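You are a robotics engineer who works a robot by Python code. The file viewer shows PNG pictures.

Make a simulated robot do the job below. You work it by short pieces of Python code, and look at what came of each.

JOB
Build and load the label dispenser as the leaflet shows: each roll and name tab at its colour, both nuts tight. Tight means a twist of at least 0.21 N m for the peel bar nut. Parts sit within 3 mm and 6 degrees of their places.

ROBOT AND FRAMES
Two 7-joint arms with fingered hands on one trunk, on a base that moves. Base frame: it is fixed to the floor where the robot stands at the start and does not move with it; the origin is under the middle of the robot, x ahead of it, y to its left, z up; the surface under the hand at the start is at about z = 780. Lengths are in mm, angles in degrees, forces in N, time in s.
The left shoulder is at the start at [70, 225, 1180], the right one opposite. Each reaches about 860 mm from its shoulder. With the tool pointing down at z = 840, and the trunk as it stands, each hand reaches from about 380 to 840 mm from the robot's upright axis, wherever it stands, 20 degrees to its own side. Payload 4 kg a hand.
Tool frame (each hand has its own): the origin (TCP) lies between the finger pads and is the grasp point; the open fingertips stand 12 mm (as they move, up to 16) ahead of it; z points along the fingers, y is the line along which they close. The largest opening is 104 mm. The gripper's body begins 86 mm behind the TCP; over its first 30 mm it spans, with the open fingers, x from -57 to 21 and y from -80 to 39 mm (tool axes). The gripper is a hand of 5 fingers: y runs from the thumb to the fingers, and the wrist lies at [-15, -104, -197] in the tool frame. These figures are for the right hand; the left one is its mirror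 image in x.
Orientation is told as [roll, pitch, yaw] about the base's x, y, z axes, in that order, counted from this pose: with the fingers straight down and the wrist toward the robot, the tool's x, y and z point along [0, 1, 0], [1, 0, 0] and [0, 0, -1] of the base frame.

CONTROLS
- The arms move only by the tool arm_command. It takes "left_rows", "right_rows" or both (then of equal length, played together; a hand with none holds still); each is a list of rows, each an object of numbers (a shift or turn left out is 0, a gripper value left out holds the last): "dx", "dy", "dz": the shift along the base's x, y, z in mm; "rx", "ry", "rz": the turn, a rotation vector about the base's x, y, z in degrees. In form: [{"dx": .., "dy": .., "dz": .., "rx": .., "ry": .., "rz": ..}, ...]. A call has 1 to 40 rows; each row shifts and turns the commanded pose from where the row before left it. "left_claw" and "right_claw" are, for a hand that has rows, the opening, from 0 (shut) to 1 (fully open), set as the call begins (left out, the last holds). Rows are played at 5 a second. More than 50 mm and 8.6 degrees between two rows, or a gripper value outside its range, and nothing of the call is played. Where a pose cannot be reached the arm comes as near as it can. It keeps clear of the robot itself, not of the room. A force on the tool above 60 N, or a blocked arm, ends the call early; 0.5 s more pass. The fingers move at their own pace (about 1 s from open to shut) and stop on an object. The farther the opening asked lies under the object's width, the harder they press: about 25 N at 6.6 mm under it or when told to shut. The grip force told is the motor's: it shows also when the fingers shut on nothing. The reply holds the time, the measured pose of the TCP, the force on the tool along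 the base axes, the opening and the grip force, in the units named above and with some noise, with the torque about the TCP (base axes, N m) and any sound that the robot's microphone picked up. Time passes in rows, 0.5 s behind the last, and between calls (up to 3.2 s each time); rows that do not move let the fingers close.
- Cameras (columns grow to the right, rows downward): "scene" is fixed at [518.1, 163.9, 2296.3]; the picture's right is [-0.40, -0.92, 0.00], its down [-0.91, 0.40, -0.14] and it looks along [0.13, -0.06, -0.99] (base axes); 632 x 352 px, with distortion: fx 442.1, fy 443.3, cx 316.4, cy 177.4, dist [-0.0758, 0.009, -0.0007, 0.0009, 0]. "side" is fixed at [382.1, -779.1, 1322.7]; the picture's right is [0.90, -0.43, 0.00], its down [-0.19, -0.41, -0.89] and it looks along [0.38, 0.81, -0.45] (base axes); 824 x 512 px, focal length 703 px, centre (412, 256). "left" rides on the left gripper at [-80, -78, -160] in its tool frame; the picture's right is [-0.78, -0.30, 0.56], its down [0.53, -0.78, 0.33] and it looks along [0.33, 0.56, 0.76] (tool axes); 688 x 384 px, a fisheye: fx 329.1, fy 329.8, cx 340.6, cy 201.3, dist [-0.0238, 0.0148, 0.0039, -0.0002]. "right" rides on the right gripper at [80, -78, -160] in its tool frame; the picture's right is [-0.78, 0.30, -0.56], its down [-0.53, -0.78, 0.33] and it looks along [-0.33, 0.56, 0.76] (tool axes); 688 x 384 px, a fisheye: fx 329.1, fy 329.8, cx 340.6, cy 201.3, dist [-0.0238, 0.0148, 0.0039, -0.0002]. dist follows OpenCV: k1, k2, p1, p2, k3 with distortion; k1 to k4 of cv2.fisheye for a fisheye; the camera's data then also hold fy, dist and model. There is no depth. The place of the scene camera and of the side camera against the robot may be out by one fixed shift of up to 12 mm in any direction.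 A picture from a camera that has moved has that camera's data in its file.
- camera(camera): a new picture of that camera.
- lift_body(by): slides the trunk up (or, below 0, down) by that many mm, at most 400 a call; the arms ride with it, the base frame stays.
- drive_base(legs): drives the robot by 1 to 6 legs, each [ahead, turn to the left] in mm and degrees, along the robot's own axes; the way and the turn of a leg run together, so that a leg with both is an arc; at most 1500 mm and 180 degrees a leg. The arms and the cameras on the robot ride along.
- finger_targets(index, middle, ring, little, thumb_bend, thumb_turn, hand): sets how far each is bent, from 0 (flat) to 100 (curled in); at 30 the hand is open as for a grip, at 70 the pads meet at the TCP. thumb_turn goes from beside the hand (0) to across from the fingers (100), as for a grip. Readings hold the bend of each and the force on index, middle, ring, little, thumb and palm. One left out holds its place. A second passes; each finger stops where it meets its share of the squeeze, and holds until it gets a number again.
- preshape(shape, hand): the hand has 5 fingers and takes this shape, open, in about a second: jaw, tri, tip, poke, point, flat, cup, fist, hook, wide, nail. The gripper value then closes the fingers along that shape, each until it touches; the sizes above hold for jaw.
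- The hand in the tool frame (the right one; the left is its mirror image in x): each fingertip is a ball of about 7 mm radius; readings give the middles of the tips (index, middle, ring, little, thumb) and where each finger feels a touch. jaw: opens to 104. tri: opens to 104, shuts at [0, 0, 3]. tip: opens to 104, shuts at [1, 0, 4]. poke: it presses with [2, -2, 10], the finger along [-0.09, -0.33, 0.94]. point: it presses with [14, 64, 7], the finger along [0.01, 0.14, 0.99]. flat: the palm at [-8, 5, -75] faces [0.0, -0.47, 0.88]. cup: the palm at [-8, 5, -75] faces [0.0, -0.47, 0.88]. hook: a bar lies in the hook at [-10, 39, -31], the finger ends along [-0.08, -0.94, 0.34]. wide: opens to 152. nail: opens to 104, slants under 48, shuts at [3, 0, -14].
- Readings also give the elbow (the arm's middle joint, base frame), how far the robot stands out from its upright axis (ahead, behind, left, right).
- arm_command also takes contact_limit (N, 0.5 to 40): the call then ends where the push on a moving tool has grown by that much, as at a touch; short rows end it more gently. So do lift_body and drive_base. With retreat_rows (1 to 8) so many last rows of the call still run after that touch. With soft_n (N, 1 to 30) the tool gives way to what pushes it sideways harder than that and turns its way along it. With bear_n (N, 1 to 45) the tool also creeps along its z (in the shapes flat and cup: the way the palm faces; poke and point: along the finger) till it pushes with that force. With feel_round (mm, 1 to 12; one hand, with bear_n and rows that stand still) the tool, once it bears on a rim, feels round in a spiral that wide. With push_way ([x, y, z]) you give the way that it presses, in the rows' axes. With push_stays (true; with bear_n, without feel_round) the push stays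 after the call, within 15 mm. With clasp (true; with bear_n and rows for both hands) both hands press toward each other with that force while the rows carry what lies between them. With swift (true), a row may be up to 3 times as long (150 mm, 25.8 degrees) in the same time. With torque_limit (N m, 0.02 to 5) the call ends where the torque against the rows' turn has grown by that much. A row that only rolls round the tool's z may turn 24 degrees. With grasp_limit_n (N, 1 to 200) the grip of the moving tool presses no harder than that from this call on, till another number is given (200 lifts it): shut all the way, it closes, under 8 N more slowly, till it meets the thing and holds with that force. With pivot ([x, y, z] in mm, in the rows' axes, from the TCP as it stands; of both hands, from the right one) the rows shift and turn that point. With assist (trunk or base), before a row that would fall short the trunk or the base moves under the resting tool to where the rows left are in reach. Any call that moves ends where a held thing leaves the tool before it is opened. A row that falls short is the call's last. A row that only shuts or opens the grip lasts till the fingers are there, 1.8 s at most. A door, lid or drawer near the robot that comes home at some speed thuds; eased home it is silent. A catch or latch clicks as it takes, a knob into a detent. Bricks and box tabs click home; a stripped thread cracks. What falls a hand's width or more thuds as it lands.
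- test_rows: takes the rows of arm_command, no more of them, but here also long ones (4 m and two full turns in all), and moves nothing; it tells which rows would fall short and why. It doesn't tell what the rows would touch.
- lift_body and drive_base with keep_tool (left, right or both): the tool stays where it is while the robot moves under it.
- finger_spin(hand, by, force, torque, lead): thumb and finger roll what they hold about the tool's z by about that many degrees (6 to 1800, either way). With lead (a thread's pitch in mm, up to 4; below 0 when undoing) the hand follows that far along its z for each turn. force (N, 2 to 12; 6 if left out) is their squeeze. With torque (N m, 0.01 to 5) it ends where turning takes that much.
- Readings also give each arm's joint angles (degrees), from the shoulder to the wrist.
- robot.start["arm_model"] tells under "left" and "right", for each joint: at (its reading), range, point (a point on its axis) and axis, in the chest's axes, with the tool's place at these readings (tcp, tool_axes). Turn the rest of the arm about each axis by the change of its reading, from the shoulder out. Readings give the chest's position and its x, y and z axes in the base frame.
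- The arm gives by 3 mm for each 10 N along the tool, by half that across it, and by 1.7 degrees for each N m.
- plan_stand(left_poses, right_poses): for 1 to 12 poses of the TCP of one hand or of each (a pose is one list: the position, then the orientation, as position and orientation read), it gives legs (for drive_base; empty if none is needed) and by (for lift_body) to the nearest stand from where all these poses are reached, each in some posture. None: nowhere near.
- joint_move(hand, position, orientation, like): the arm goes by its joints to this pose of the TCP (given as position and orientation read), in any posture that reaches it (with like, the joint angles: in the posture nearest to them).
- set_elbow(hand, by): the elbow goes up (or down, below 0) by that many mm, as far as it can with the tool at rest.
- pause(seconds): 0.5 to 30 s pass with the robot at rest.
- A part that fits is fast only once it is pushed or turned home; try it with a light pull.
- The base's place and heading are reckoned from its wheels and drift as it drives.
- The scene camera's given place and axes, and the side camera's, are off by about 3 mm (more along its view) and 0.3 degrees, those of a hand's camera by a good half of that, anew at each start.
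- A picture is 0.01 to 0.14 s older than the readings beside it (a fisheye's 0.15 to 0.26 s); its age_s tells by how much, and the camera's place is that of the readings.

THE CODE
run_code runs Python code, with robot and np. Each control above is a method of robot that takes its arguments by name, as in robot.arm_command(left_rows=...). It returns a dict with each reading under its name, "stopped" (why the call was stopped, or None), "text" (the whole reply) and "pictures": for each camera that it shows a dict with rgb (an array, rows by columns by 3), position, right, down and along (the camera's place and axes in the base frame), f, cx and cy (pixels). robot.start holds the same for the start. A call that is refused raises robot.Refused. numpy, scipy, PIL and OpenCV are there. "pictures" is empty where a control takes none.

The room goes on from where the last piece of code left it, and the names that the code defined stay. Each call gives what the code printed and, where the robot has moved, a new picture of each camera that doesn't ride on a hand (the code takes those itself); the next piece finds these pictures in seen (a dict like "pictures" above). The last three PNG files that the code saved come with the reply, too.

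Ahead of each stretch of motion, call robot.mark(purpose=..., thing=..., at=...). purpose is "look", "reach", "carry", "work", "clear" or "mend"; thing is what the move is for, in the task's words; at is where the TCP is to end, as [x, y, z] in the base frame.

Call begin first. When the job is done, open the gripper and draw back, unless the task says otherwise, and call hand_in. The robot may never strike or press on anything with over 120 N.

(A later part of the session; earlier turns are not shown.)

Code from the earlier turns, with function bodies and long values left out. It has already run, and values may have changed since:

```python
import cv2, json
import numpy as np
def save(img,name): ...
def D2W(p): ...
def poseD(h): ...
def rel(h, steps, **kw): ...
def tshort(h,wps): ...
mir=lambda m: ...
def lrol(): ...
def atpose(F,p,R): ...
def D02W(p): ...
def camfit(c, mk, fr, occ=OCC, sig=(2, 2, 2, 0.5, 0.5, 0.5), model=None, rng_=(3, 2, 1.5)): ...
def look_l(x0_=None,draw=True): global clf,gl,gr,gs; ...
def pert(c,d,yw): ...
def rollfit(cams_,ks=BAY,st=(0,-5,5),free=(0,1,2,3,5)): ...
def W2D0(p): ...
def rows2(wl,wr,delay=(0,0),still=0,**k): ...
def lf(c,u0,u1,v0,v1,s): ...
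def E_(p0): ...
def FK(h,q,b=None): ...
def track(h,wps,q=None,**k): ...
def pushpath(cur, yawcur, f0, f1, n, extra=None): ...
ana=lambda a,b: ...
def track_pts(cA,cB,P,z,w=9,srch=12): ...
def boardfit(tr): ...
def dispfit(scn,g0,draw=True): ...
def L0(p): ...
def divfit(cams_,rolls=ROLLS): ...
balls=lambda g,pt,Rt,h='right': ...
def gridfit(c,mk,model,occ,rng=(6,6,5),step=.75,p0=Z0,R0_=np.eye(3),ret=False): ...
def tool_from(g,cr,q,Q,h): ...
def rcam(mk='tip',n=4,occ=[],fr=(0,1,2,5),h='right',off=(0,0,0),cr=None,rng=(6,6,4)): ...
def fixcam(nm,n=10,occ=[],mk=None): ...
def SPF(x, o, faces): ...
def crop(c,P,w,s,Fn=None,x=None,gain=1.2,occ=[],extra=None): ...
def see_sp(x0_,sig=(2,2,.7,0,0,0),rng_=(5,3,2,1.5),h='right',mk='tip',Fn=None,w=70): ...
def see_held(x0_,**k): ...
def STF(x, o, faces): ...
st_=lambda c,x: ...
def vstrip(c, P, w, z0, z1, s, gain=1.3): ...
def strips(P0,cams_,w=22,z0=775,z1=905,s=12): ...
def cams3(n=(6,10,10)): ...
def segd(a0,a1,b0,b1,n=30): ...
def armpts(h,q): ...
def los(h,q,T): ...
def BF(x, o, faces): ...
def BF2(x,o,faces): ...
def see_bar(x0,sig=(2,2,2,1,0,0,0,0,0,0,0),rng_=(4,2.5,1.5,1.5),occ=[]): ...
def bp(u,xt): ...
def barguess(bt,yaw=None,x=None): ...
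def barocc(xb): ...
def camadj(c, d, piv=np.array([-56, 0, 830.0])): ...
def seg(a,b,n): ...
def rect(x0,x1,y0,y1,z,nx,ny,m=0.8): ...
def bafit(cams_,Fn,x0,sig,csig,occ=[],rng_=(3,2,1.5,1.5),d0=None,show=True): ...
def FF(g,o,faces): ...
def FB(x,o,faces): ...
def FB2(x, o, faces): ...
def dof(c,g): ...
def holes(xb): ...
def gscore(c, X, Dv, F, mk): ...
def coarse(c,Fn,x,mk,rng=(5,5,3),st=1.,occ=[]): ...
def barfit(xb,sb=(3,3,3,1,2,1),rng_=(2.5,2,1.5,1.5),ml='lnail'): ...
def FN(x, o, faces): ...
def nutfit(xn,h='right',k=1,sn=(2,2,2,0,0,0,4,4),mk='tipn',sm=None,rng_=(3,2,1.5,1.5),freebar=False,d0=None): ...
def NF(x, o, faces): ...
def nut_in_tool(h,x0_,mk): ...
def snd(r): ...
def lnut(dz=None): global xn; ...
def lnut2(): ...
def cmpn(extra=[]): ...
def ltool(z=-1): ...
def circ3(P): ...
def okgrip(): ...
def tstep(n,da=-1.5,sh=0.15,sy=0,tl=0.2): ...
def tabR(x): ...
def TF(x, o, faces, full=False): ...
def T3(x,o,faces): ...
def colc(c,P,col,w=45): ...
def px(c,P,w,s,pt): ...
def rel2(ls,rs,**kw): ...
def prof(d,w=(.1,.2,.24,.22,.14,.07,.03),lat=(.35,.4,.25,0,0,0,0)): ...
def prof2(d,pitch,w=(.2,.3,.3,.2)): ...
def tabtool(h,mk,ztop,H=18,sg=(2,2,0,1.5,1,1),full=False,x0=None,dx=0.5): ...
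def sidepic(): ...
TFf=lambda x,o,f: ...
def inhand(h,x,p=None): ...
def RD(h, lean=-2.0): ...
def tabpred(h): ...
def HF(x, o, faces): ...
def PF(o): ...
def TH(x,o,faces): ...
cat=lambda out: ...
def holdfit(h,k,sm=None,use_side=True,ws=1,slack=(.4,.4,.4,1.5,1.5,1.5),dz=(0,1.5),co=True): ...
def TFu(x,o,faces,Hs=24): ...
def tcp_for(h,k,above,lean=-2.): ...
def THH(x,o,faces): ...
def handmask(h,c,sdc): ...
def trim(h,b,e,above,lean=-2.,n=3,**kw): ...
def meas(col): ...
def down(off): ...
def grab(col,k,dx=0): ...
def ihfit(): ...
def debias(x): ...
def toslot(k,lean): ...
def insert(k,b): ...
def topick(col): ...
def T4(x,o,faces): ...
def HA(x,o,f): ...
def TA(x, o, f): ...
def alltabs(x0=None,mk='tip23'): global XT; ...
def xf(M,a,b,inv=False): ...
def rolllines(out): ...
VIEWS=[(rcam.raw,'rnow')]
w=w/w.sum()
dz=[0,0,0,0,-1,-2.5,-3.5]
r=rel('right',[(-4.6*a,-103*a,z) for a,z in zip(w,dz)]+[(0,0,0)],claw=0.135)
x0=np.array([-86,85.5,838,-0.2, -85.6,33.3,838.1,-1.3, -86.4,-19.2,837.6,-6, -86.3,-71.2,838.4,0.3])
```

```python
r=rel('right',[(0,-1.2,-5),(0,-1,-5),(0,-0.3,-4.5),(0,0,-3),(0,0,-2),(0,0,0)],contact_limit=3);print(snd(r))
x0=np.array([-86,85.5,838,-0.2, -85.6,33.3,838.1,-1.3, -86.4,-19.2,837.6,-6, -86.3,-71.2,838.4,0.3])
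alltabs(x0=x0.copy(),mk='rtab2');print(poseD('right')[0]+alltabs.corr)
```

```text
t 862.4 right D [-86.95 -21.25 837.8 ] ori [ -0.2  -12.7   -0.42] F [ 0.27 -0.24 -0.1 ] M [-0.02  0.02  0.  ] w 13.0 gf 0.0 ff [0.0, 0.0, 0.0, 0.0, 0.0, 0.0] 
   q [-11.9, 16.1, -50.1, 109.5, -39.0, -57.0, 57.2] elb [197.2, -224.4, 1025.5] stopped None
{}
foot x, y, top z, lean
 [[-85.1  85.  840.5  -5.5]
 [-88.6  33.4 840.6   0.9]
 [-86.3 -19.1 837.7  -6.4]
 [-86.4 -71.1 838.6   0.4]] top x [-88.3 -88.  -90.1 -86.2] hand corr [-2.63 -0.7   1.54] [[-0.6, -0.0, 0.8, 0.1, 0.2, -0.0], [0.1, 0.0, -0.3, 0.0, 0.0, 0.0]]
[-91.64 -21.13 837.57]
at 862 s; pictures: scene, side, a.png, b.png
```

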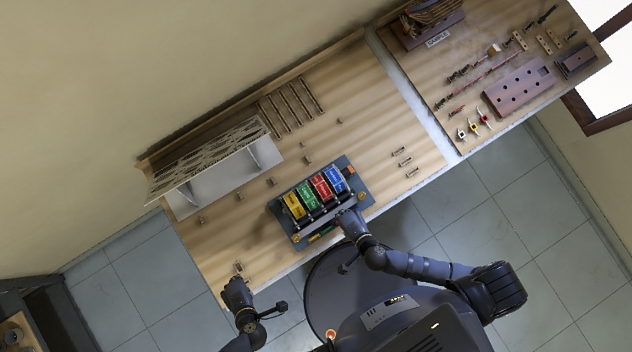

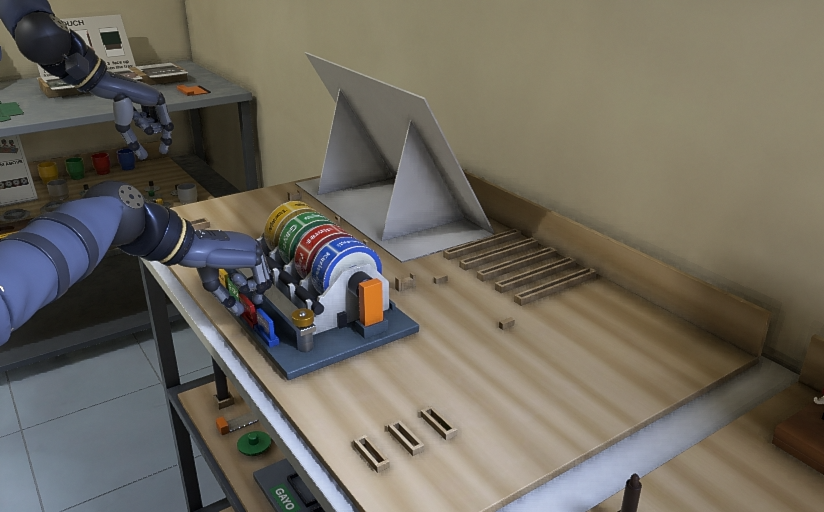

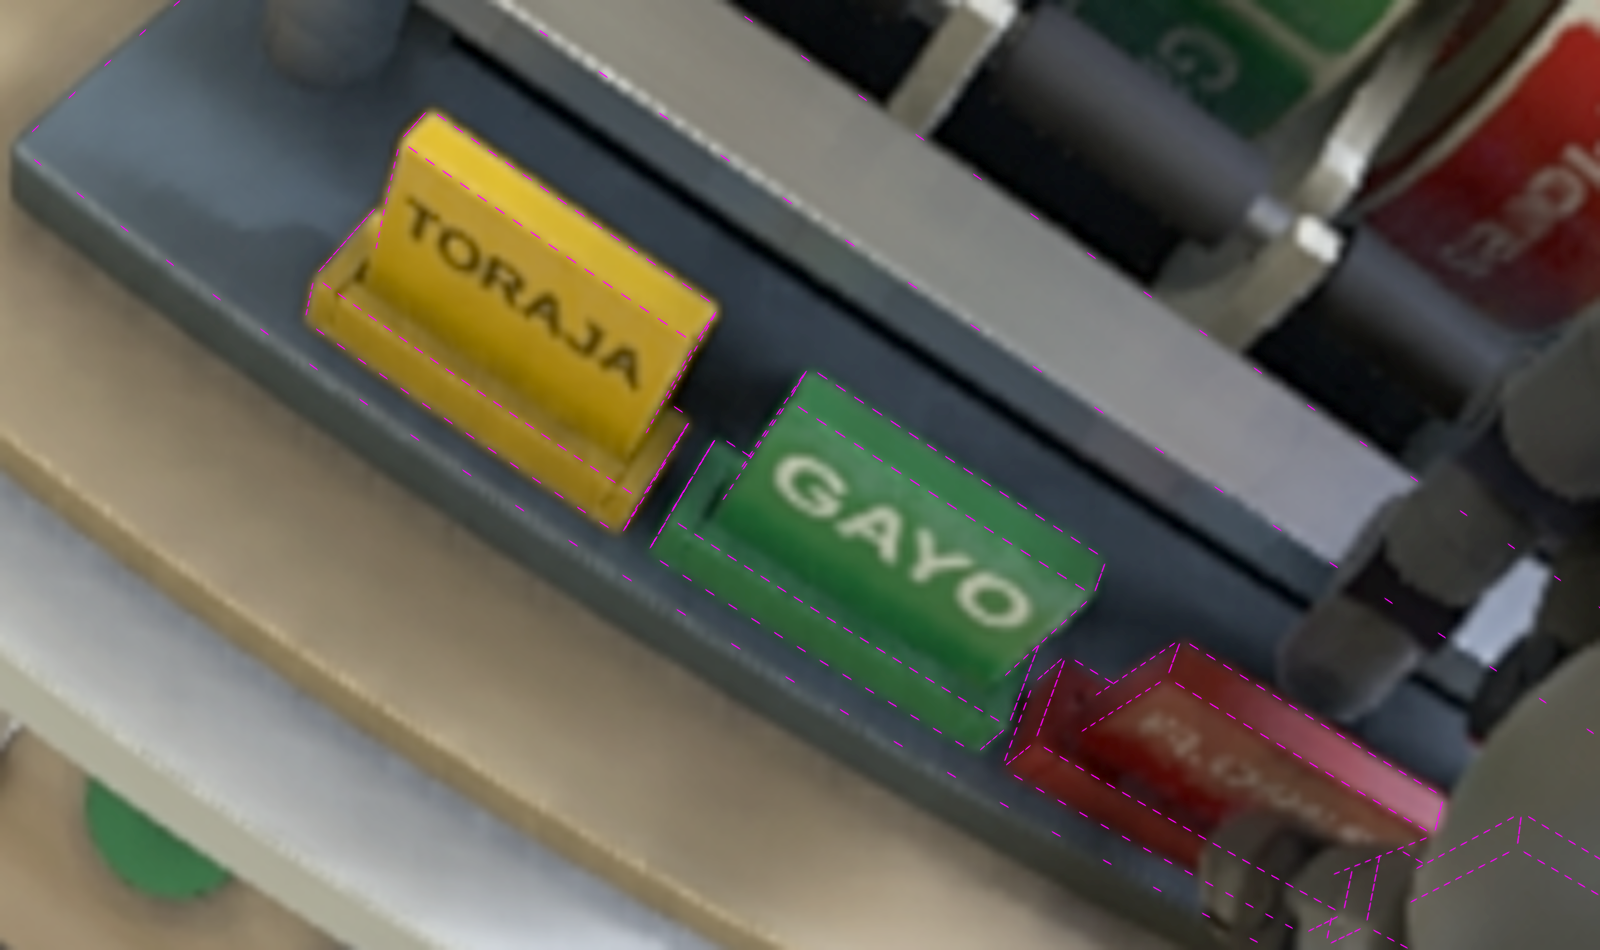

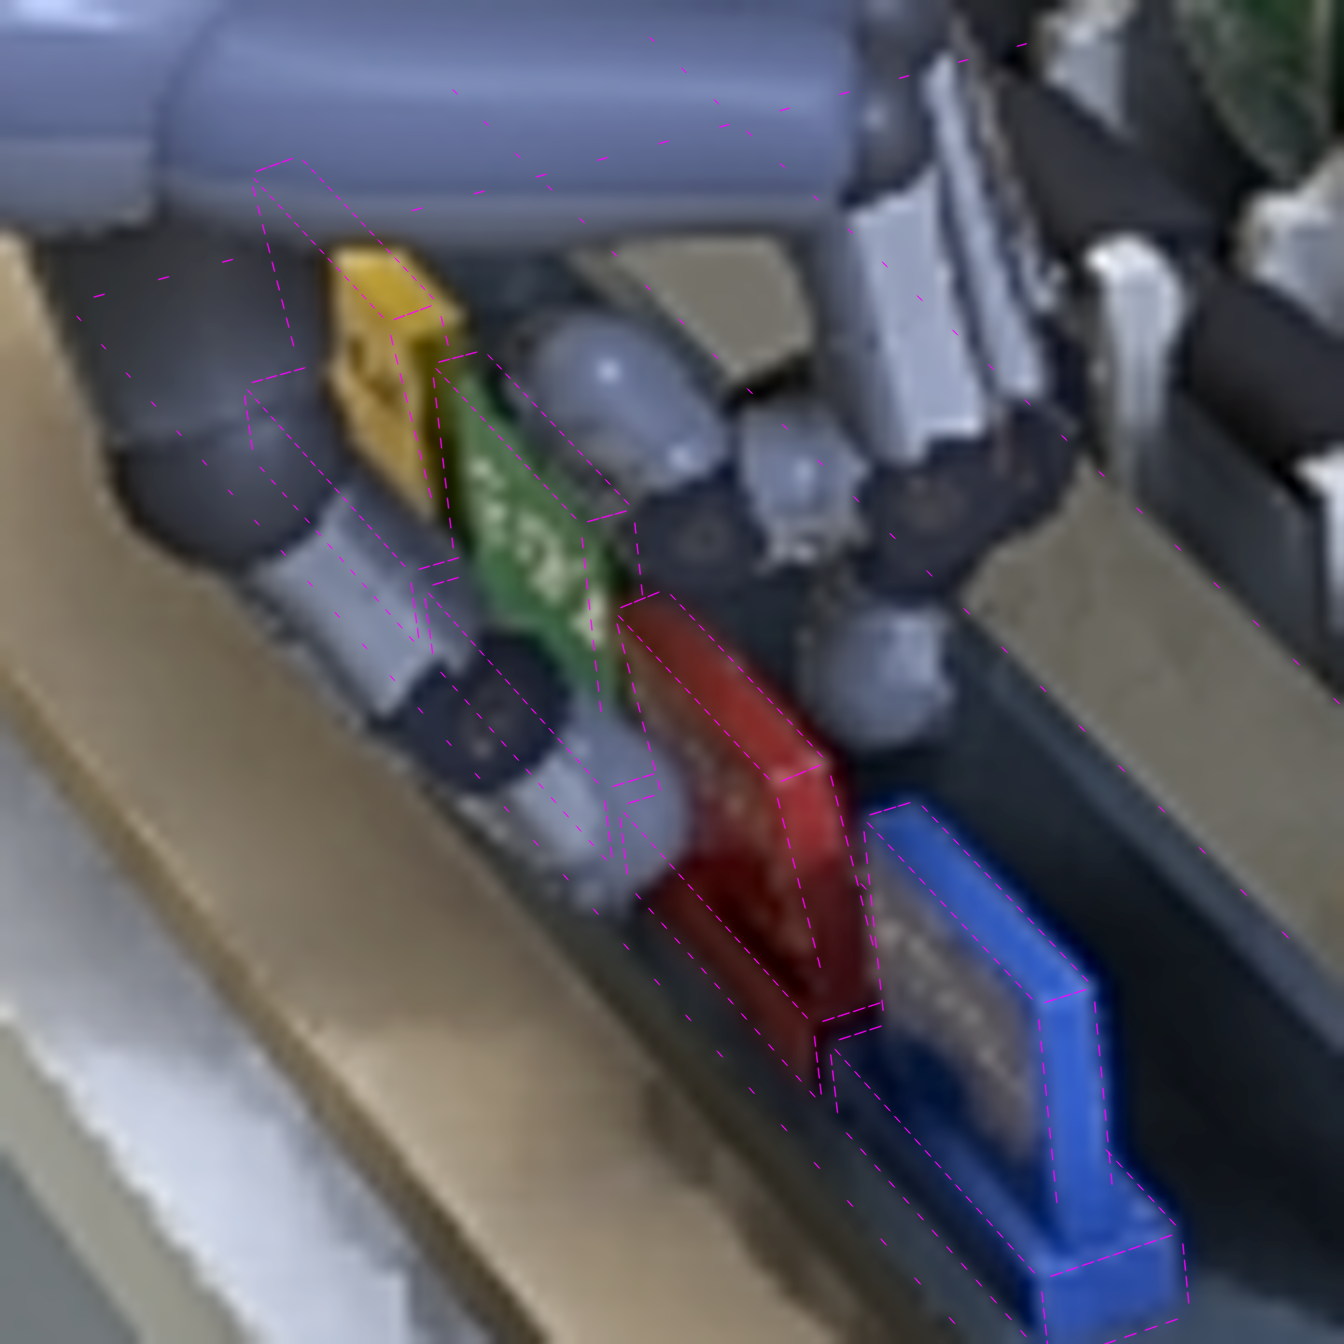

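```python
r=rel('right',[(0,0,0),(0,0,0),(0.3,0,0),(0.6,0,0),(0.7,0,0),(0.7,0,0),(0.6,0,0),(0,0,0),(0,0,0)],claw=0.0,grasp_limit_n=4);print(snd(r))
x0=np.array([-86,85.5,838,-0.2, -85.6,33.3,838.1,-1.3, -86.4,-19.2,837.8,-3, -86.3,-71.2,838.4,0.3])
alltabs(x0=x0.copy(),mk='rtab2');print(poseD('right')[0]+alltabs.corr)
```

```text
t 864.8 right D [-86.49 -19.5  836.8 ] ori [ -0.2  -12.7   -0.42] F [-0.87 -1.79  2.2 ] M [0.   0.02 0.  ] w 1.9 gf 3.8 ff [3.9, 0.0, 0.0, 0.0, 4.6, 0.1] 
   q [-11.6, 15.8, -50.0, 109.0, -38.8, -57.0, 57.1] elb [196.9, -225.8, 1027.6] stopped None
{}
foot x, y, top z, lean
 [[-85.7  85.1 841.   -5. ]
 [-88.2  33.3 841.   -0.1]
 [-86.3 -18.1 839.1  -2.9]
 [-86.4 -71.1 838.6   0.4]] top x [-88.6 -88.2 -88.  -86.2] hand corr [-2.34 -1.06  0.71] [[0.7, -0.4, 0.0, 0.2, 0.4, 0.0], [0.1, 0.0, -0.2, 0.0, 0.0, 0.0]]
[-89.09 -20.68 836.18]
at 865 s; pictures: scene, side, a.png, b.png
```

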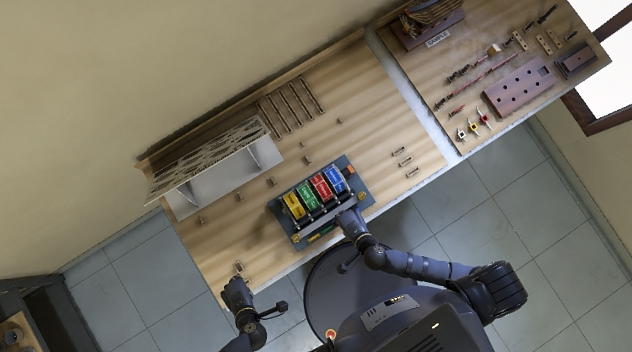

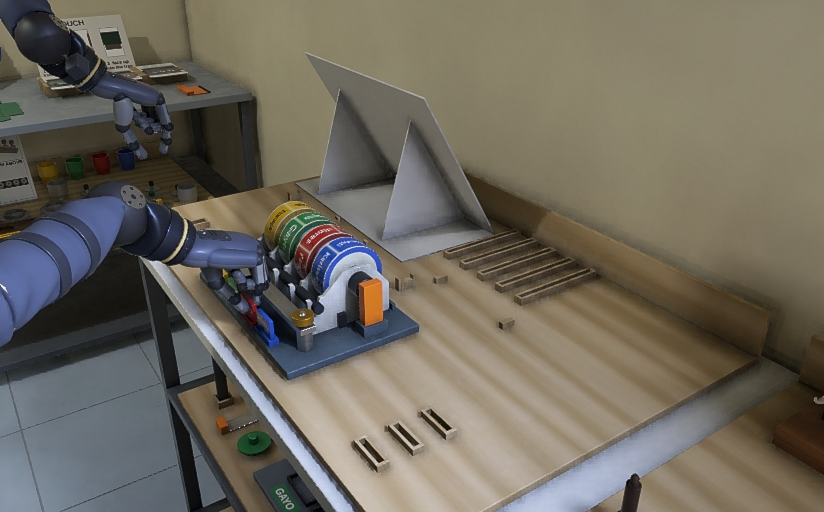

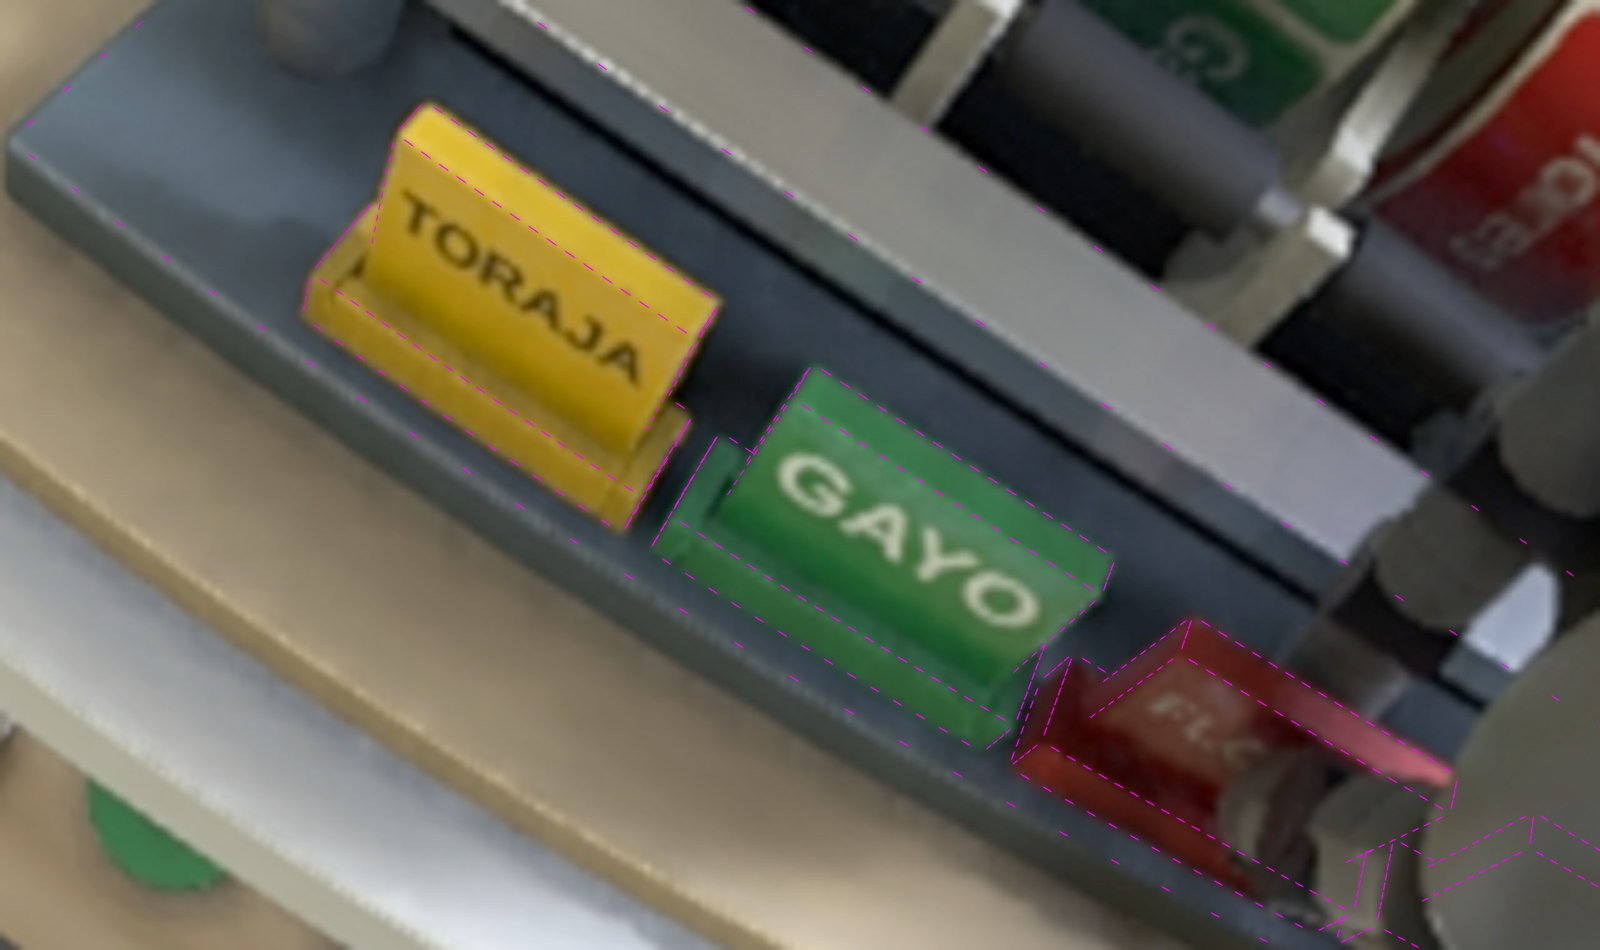

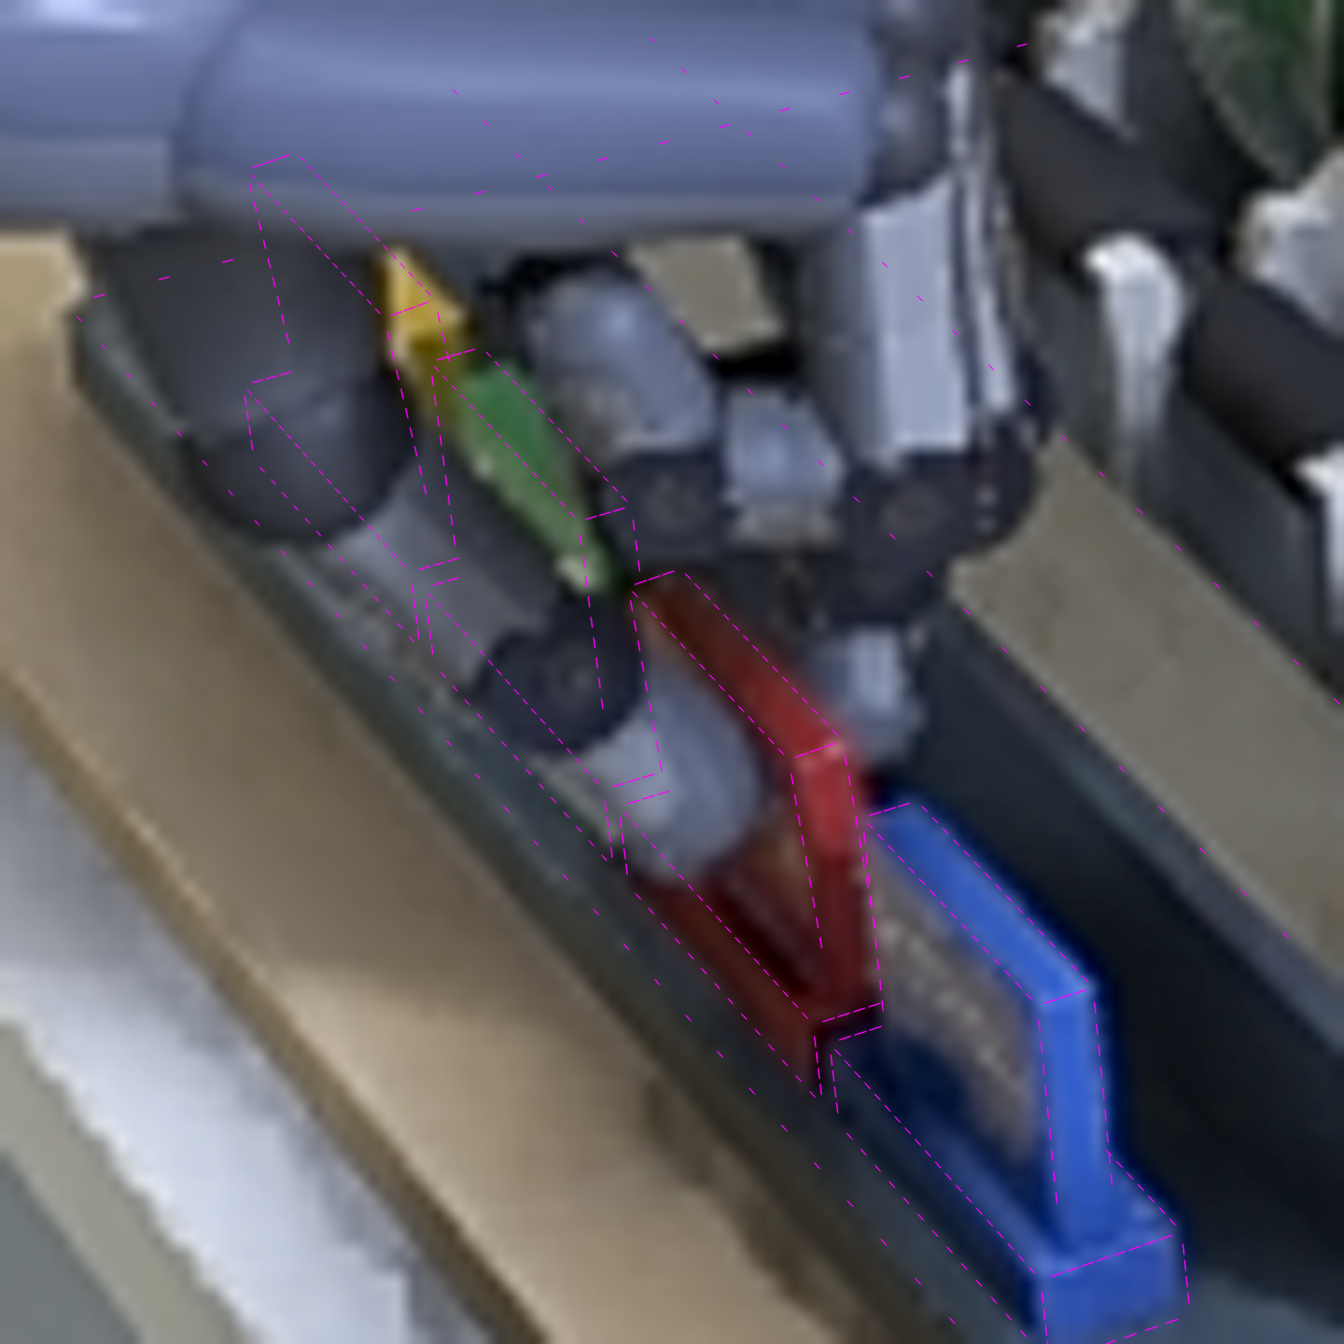

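```python
r=rel('right',[(0.7,-0.3,0),(0.7,-0.3,0),(0,0,0),(0,0,0)]);print(snd(r))
x0=np.array([-86,85.5,838,-0.2, -85.6,33.3,838.1,-1.3, -86.4,-19.2,838.3,-0.5, -86.3,-71.2,838.4,0.3])
alltabs(x0=x0.copy(),mk='rtab2');print(poseD('right')[0]+alltabs.corr)
```

```text
t 865.7 right D [-84.76 -19.45 836.1 ] ori [ -0.2  -12.7   -0.42] F [-0.61 -0.01  0.  ] M [-0.01  0.02  0.01] w 1.9 gf 4.4 ff [3.9, 0.1, 0.0, 0.0, 4.6, 0.1] 
   q [-11.5, 15.8, -50.0, 109.1, -38.6, -57.0, 56.9] elb [197.4, -223.8, 1025.5] stopped None
{}
foot x, y, top z, lean
 [[-85.7  85.  841.1  -4.9]
 [-88.4  33.4 840.7   0.6]
 [-86.4 -18.3 838.4  -0.1]
 [-86.4 -71.2 838.5   0.4]] top x [-88.6 -88.  -86.4 -86.1] hand corr [-2.83 -1.13  0.34] [[0.2, -0.4, -0.4, 0.0, 0.4, -0.0], [0.2, 0.0, -0.4, 0.0, 0.0, 0.0]]
[-88.22 -20.93 836.39]
at 866 s; pictures: scene, side, a.png, b.png
```

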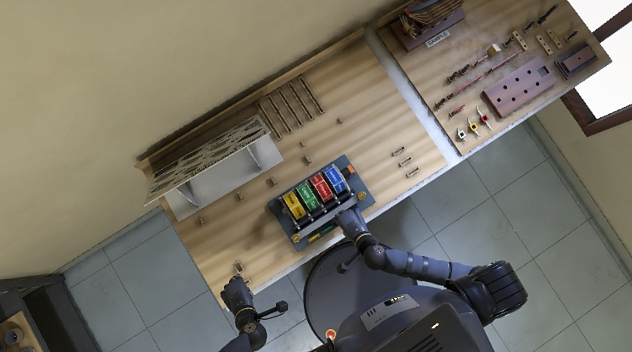

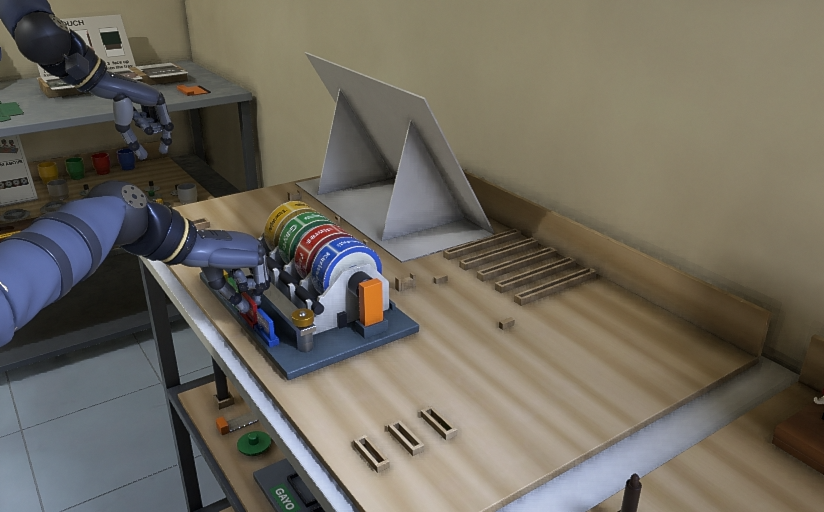

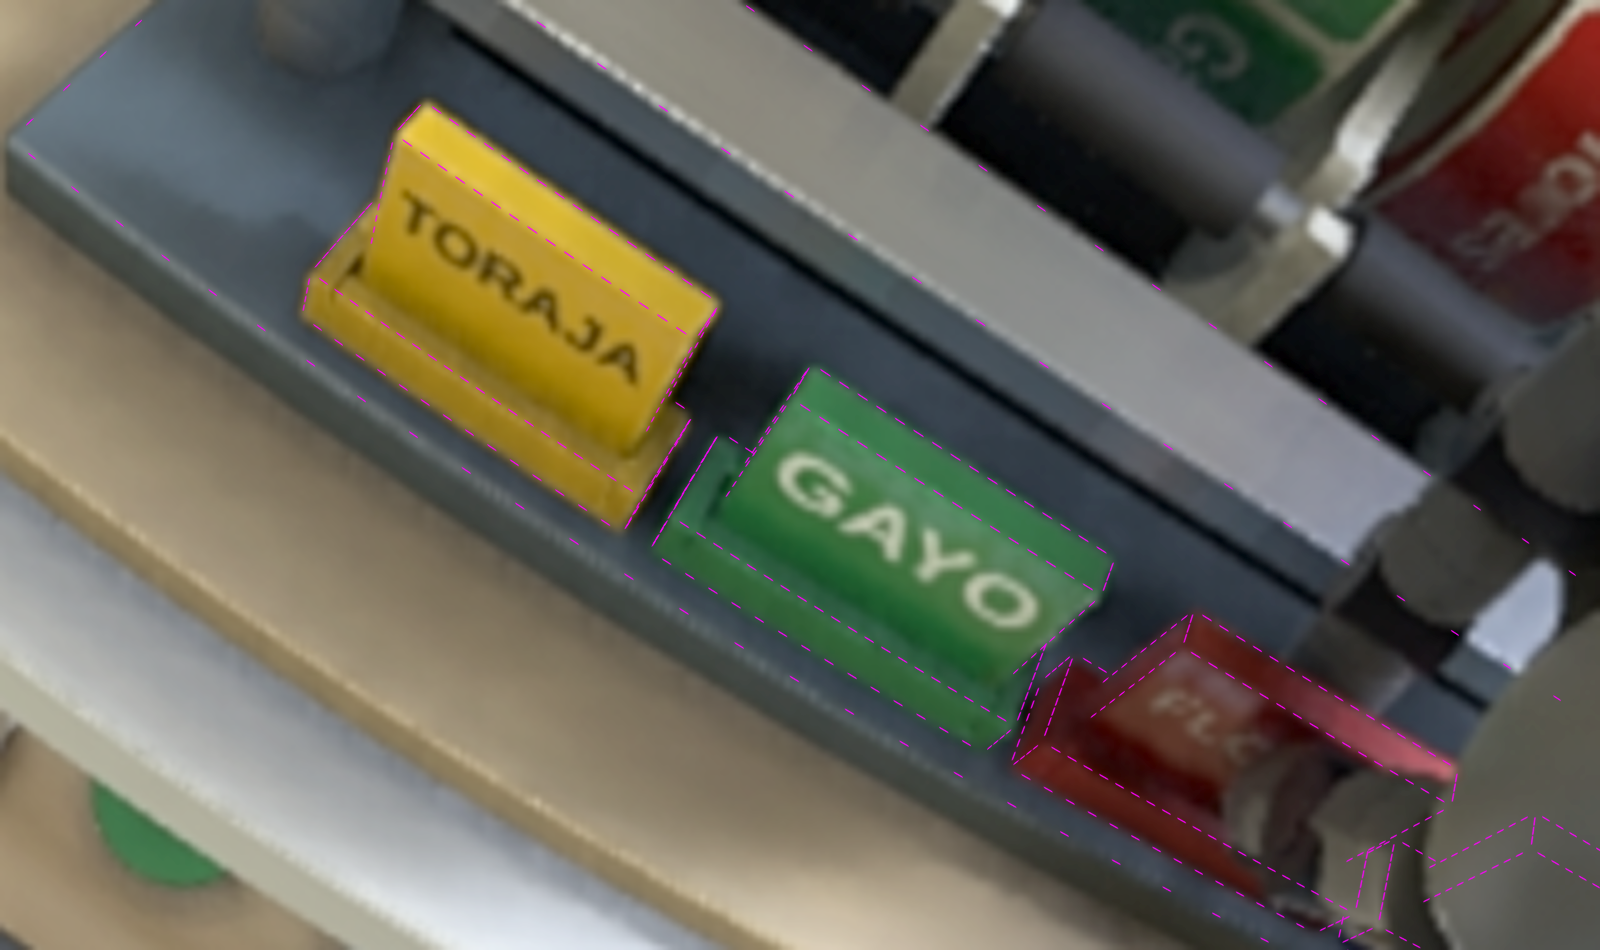

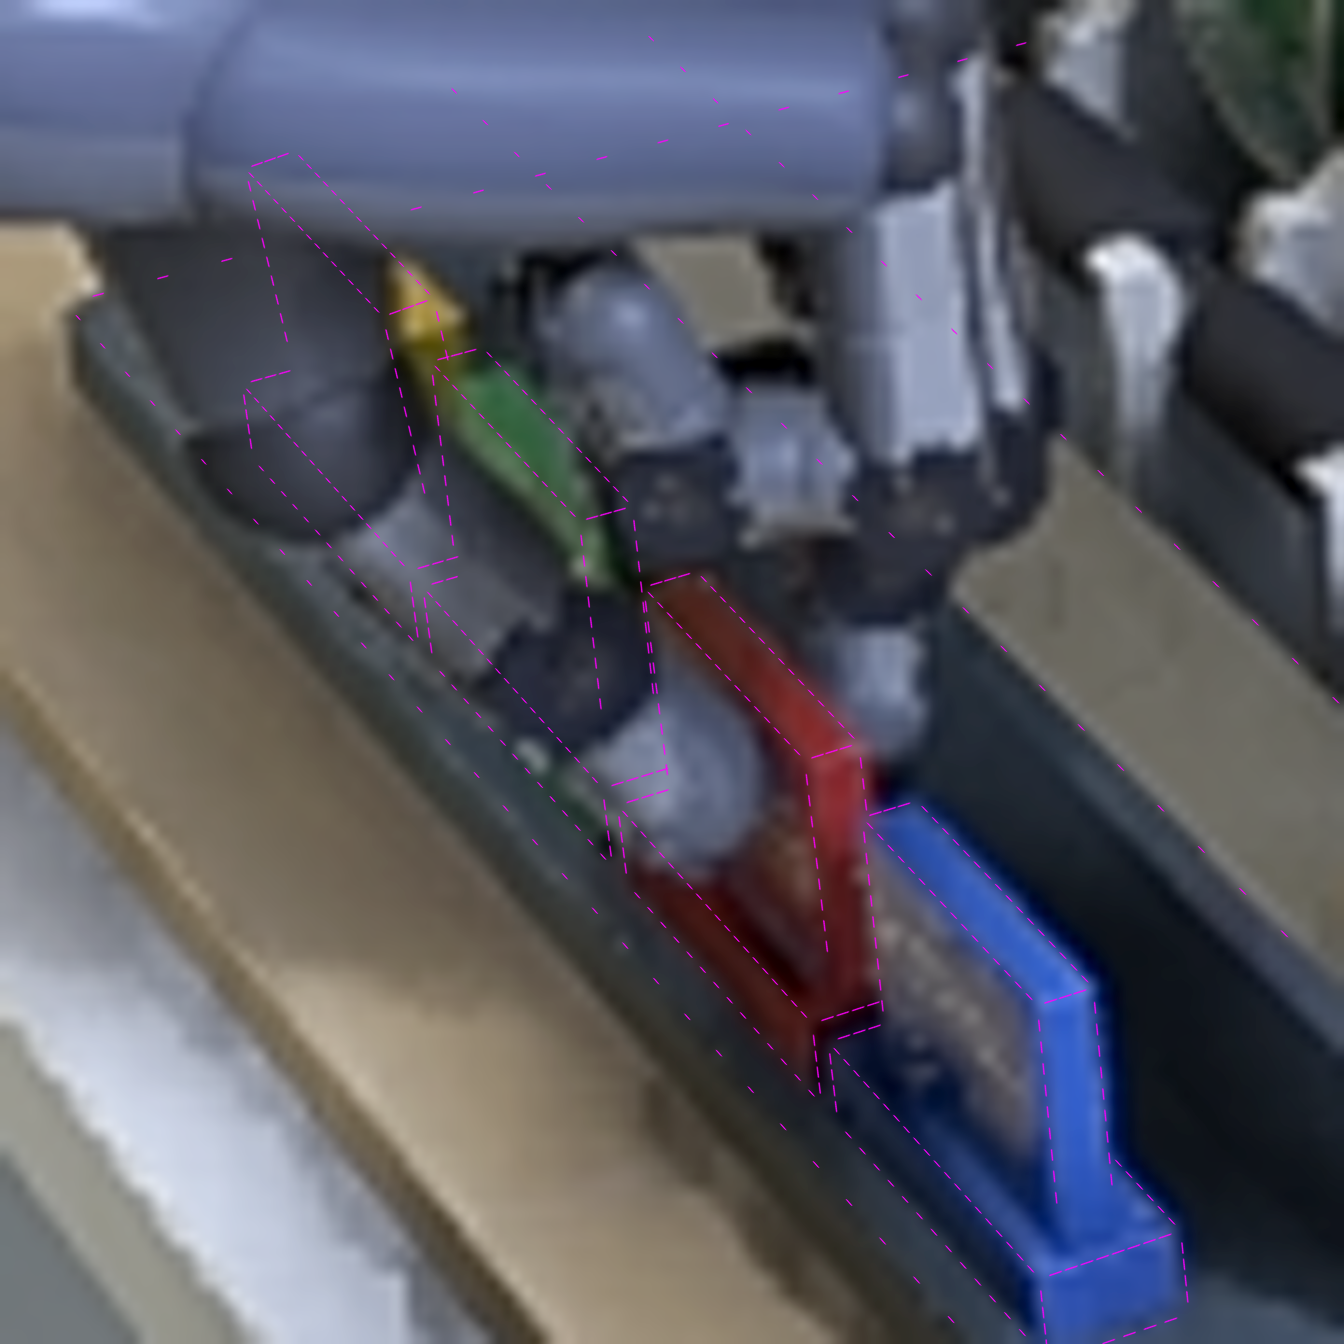

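```python
robot.mark(purpose='clear',thing='red name tab',at=[float(v) for v in D2W([-87,-20,862])])
r=rel('right',[(0,0,0),(0,0,0),(-0.2,0,0.5),(-0.2,0,1),(0,0,2),(0,0,4),(0,0,8),(0,0,8),(0,0,4)],claw=0.095);print(snd(r))
x0=np.array([-86,85.5,838,-0.2, -85.6,33.3,838.1,-1.3, -86.4,-19.2,838.3,-0.5, -86.3,-71.2,838.4,0.3])
alltabs(x0=x0.copy(),mk='rtab2');print(poseD('right')[0]+alltabs.corr)
```

```text
t 868.5 right D [-83.38 -21.06 862.8 ] ori [ -0.2  -12.7   -0.42] F [ 0.83 -0.53 -0.5 ] M [-0.01  0.   -0.01] w 9.0 gf 0.1 ff [0.1, 0.0, 0.0, 0.0, 0.0, 0.0] 
   q [-11.5, 16.0, -49.8, 114.0, -36.7, -60.7, 53.4] elb [199.9, -227.5, 1028.2] stopped None
{}
foot x, y, top z, lean
 [[-85.9  85.1 840.6  -3.2]
 [-85.8  33.4 839.8  -2. ]
 [-86.4 -18.4 838.9   0. ]
 [-86.9 -71.9 838.9   0.6]] top x [-87.8 -86.9 -86.4 -86.5] hand corr [-2.2   0.14 -0.62] [[0.8, -0.2, -1.3, -0.1, 0.7, -0.1], [0.1, 0.0, -0.4, 0.0, 0.0, 0.0]]
[-88.05 -21.36 860.66]
at 869 s; pictures: scene, side, a.png, b.png
```

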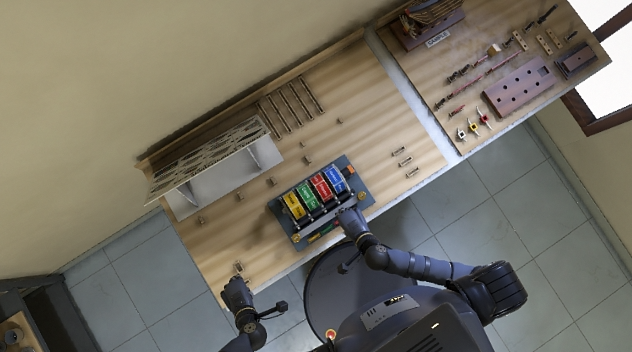

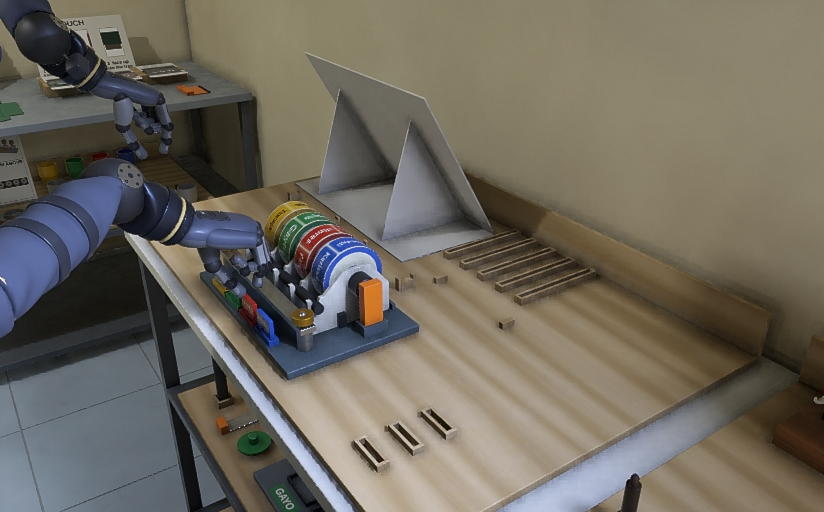

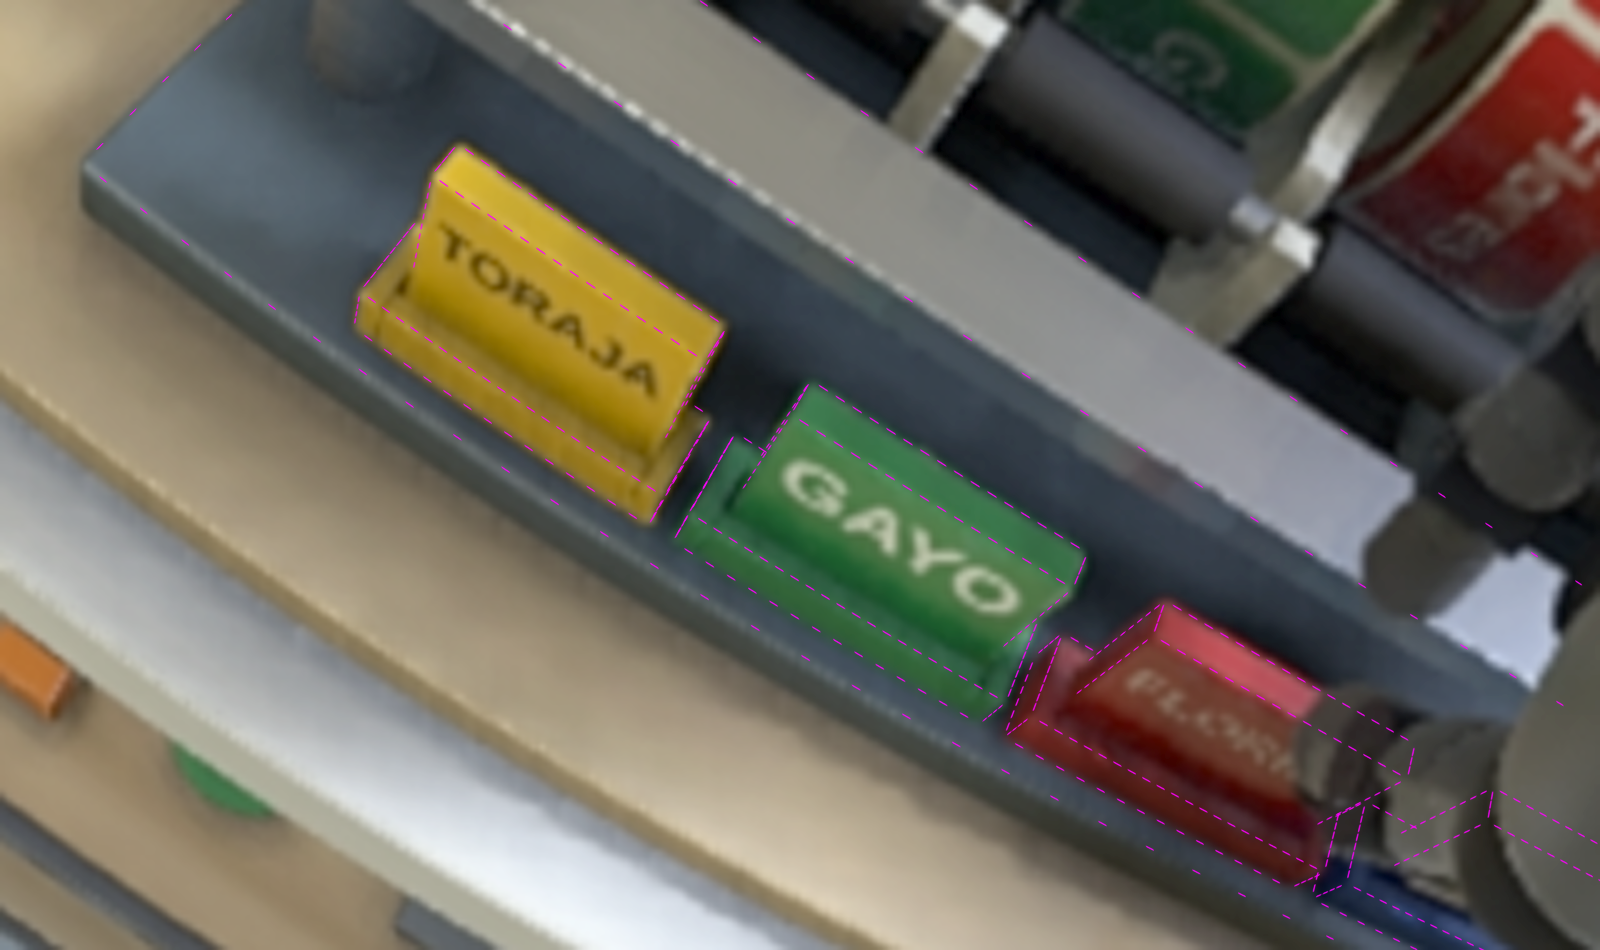

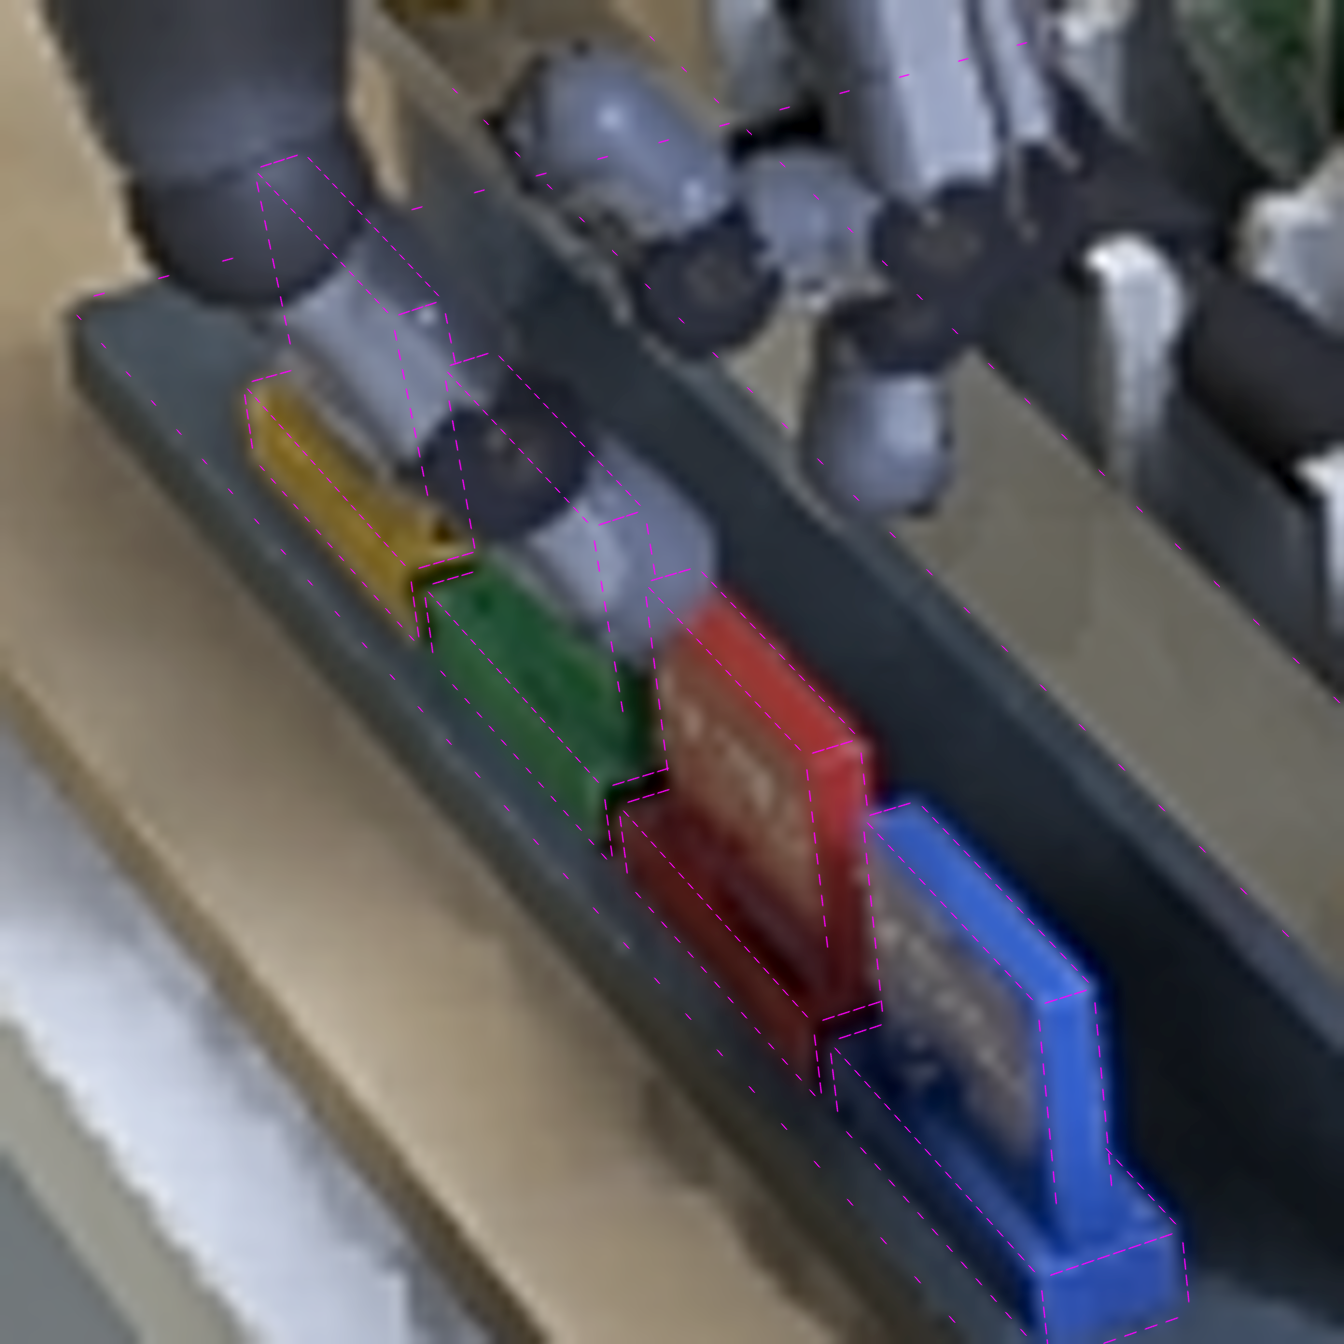

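```python
print(len(VIEWS))
gR,pt,Rt=rcam('rnow',n=8)
print(pt)
im=gR['rgb'];print(im.shape, im.dtype)
save(cv2.resize(np.clip(im,0,255).astype(np.uint8),None,fx=2.4,fy=2.4,interpolation=cv2.INTER_CUBIC),'a.png')
```

```text
2
grid [ 0.  -1.5  2. ] 77.4 68.2 cam offset [ 0.1 -1.4  1.7] [ 0.    0.   -0.09] TCP [-85.9 -20.2 859.6] index [-73.3 -19.4 858.2] thumb [-97.9 -20.2 853.8]
[-85.88 -20.25 859.6 ]
(384, 688, 3) uint8
at 869 s; pictures: a.png
```

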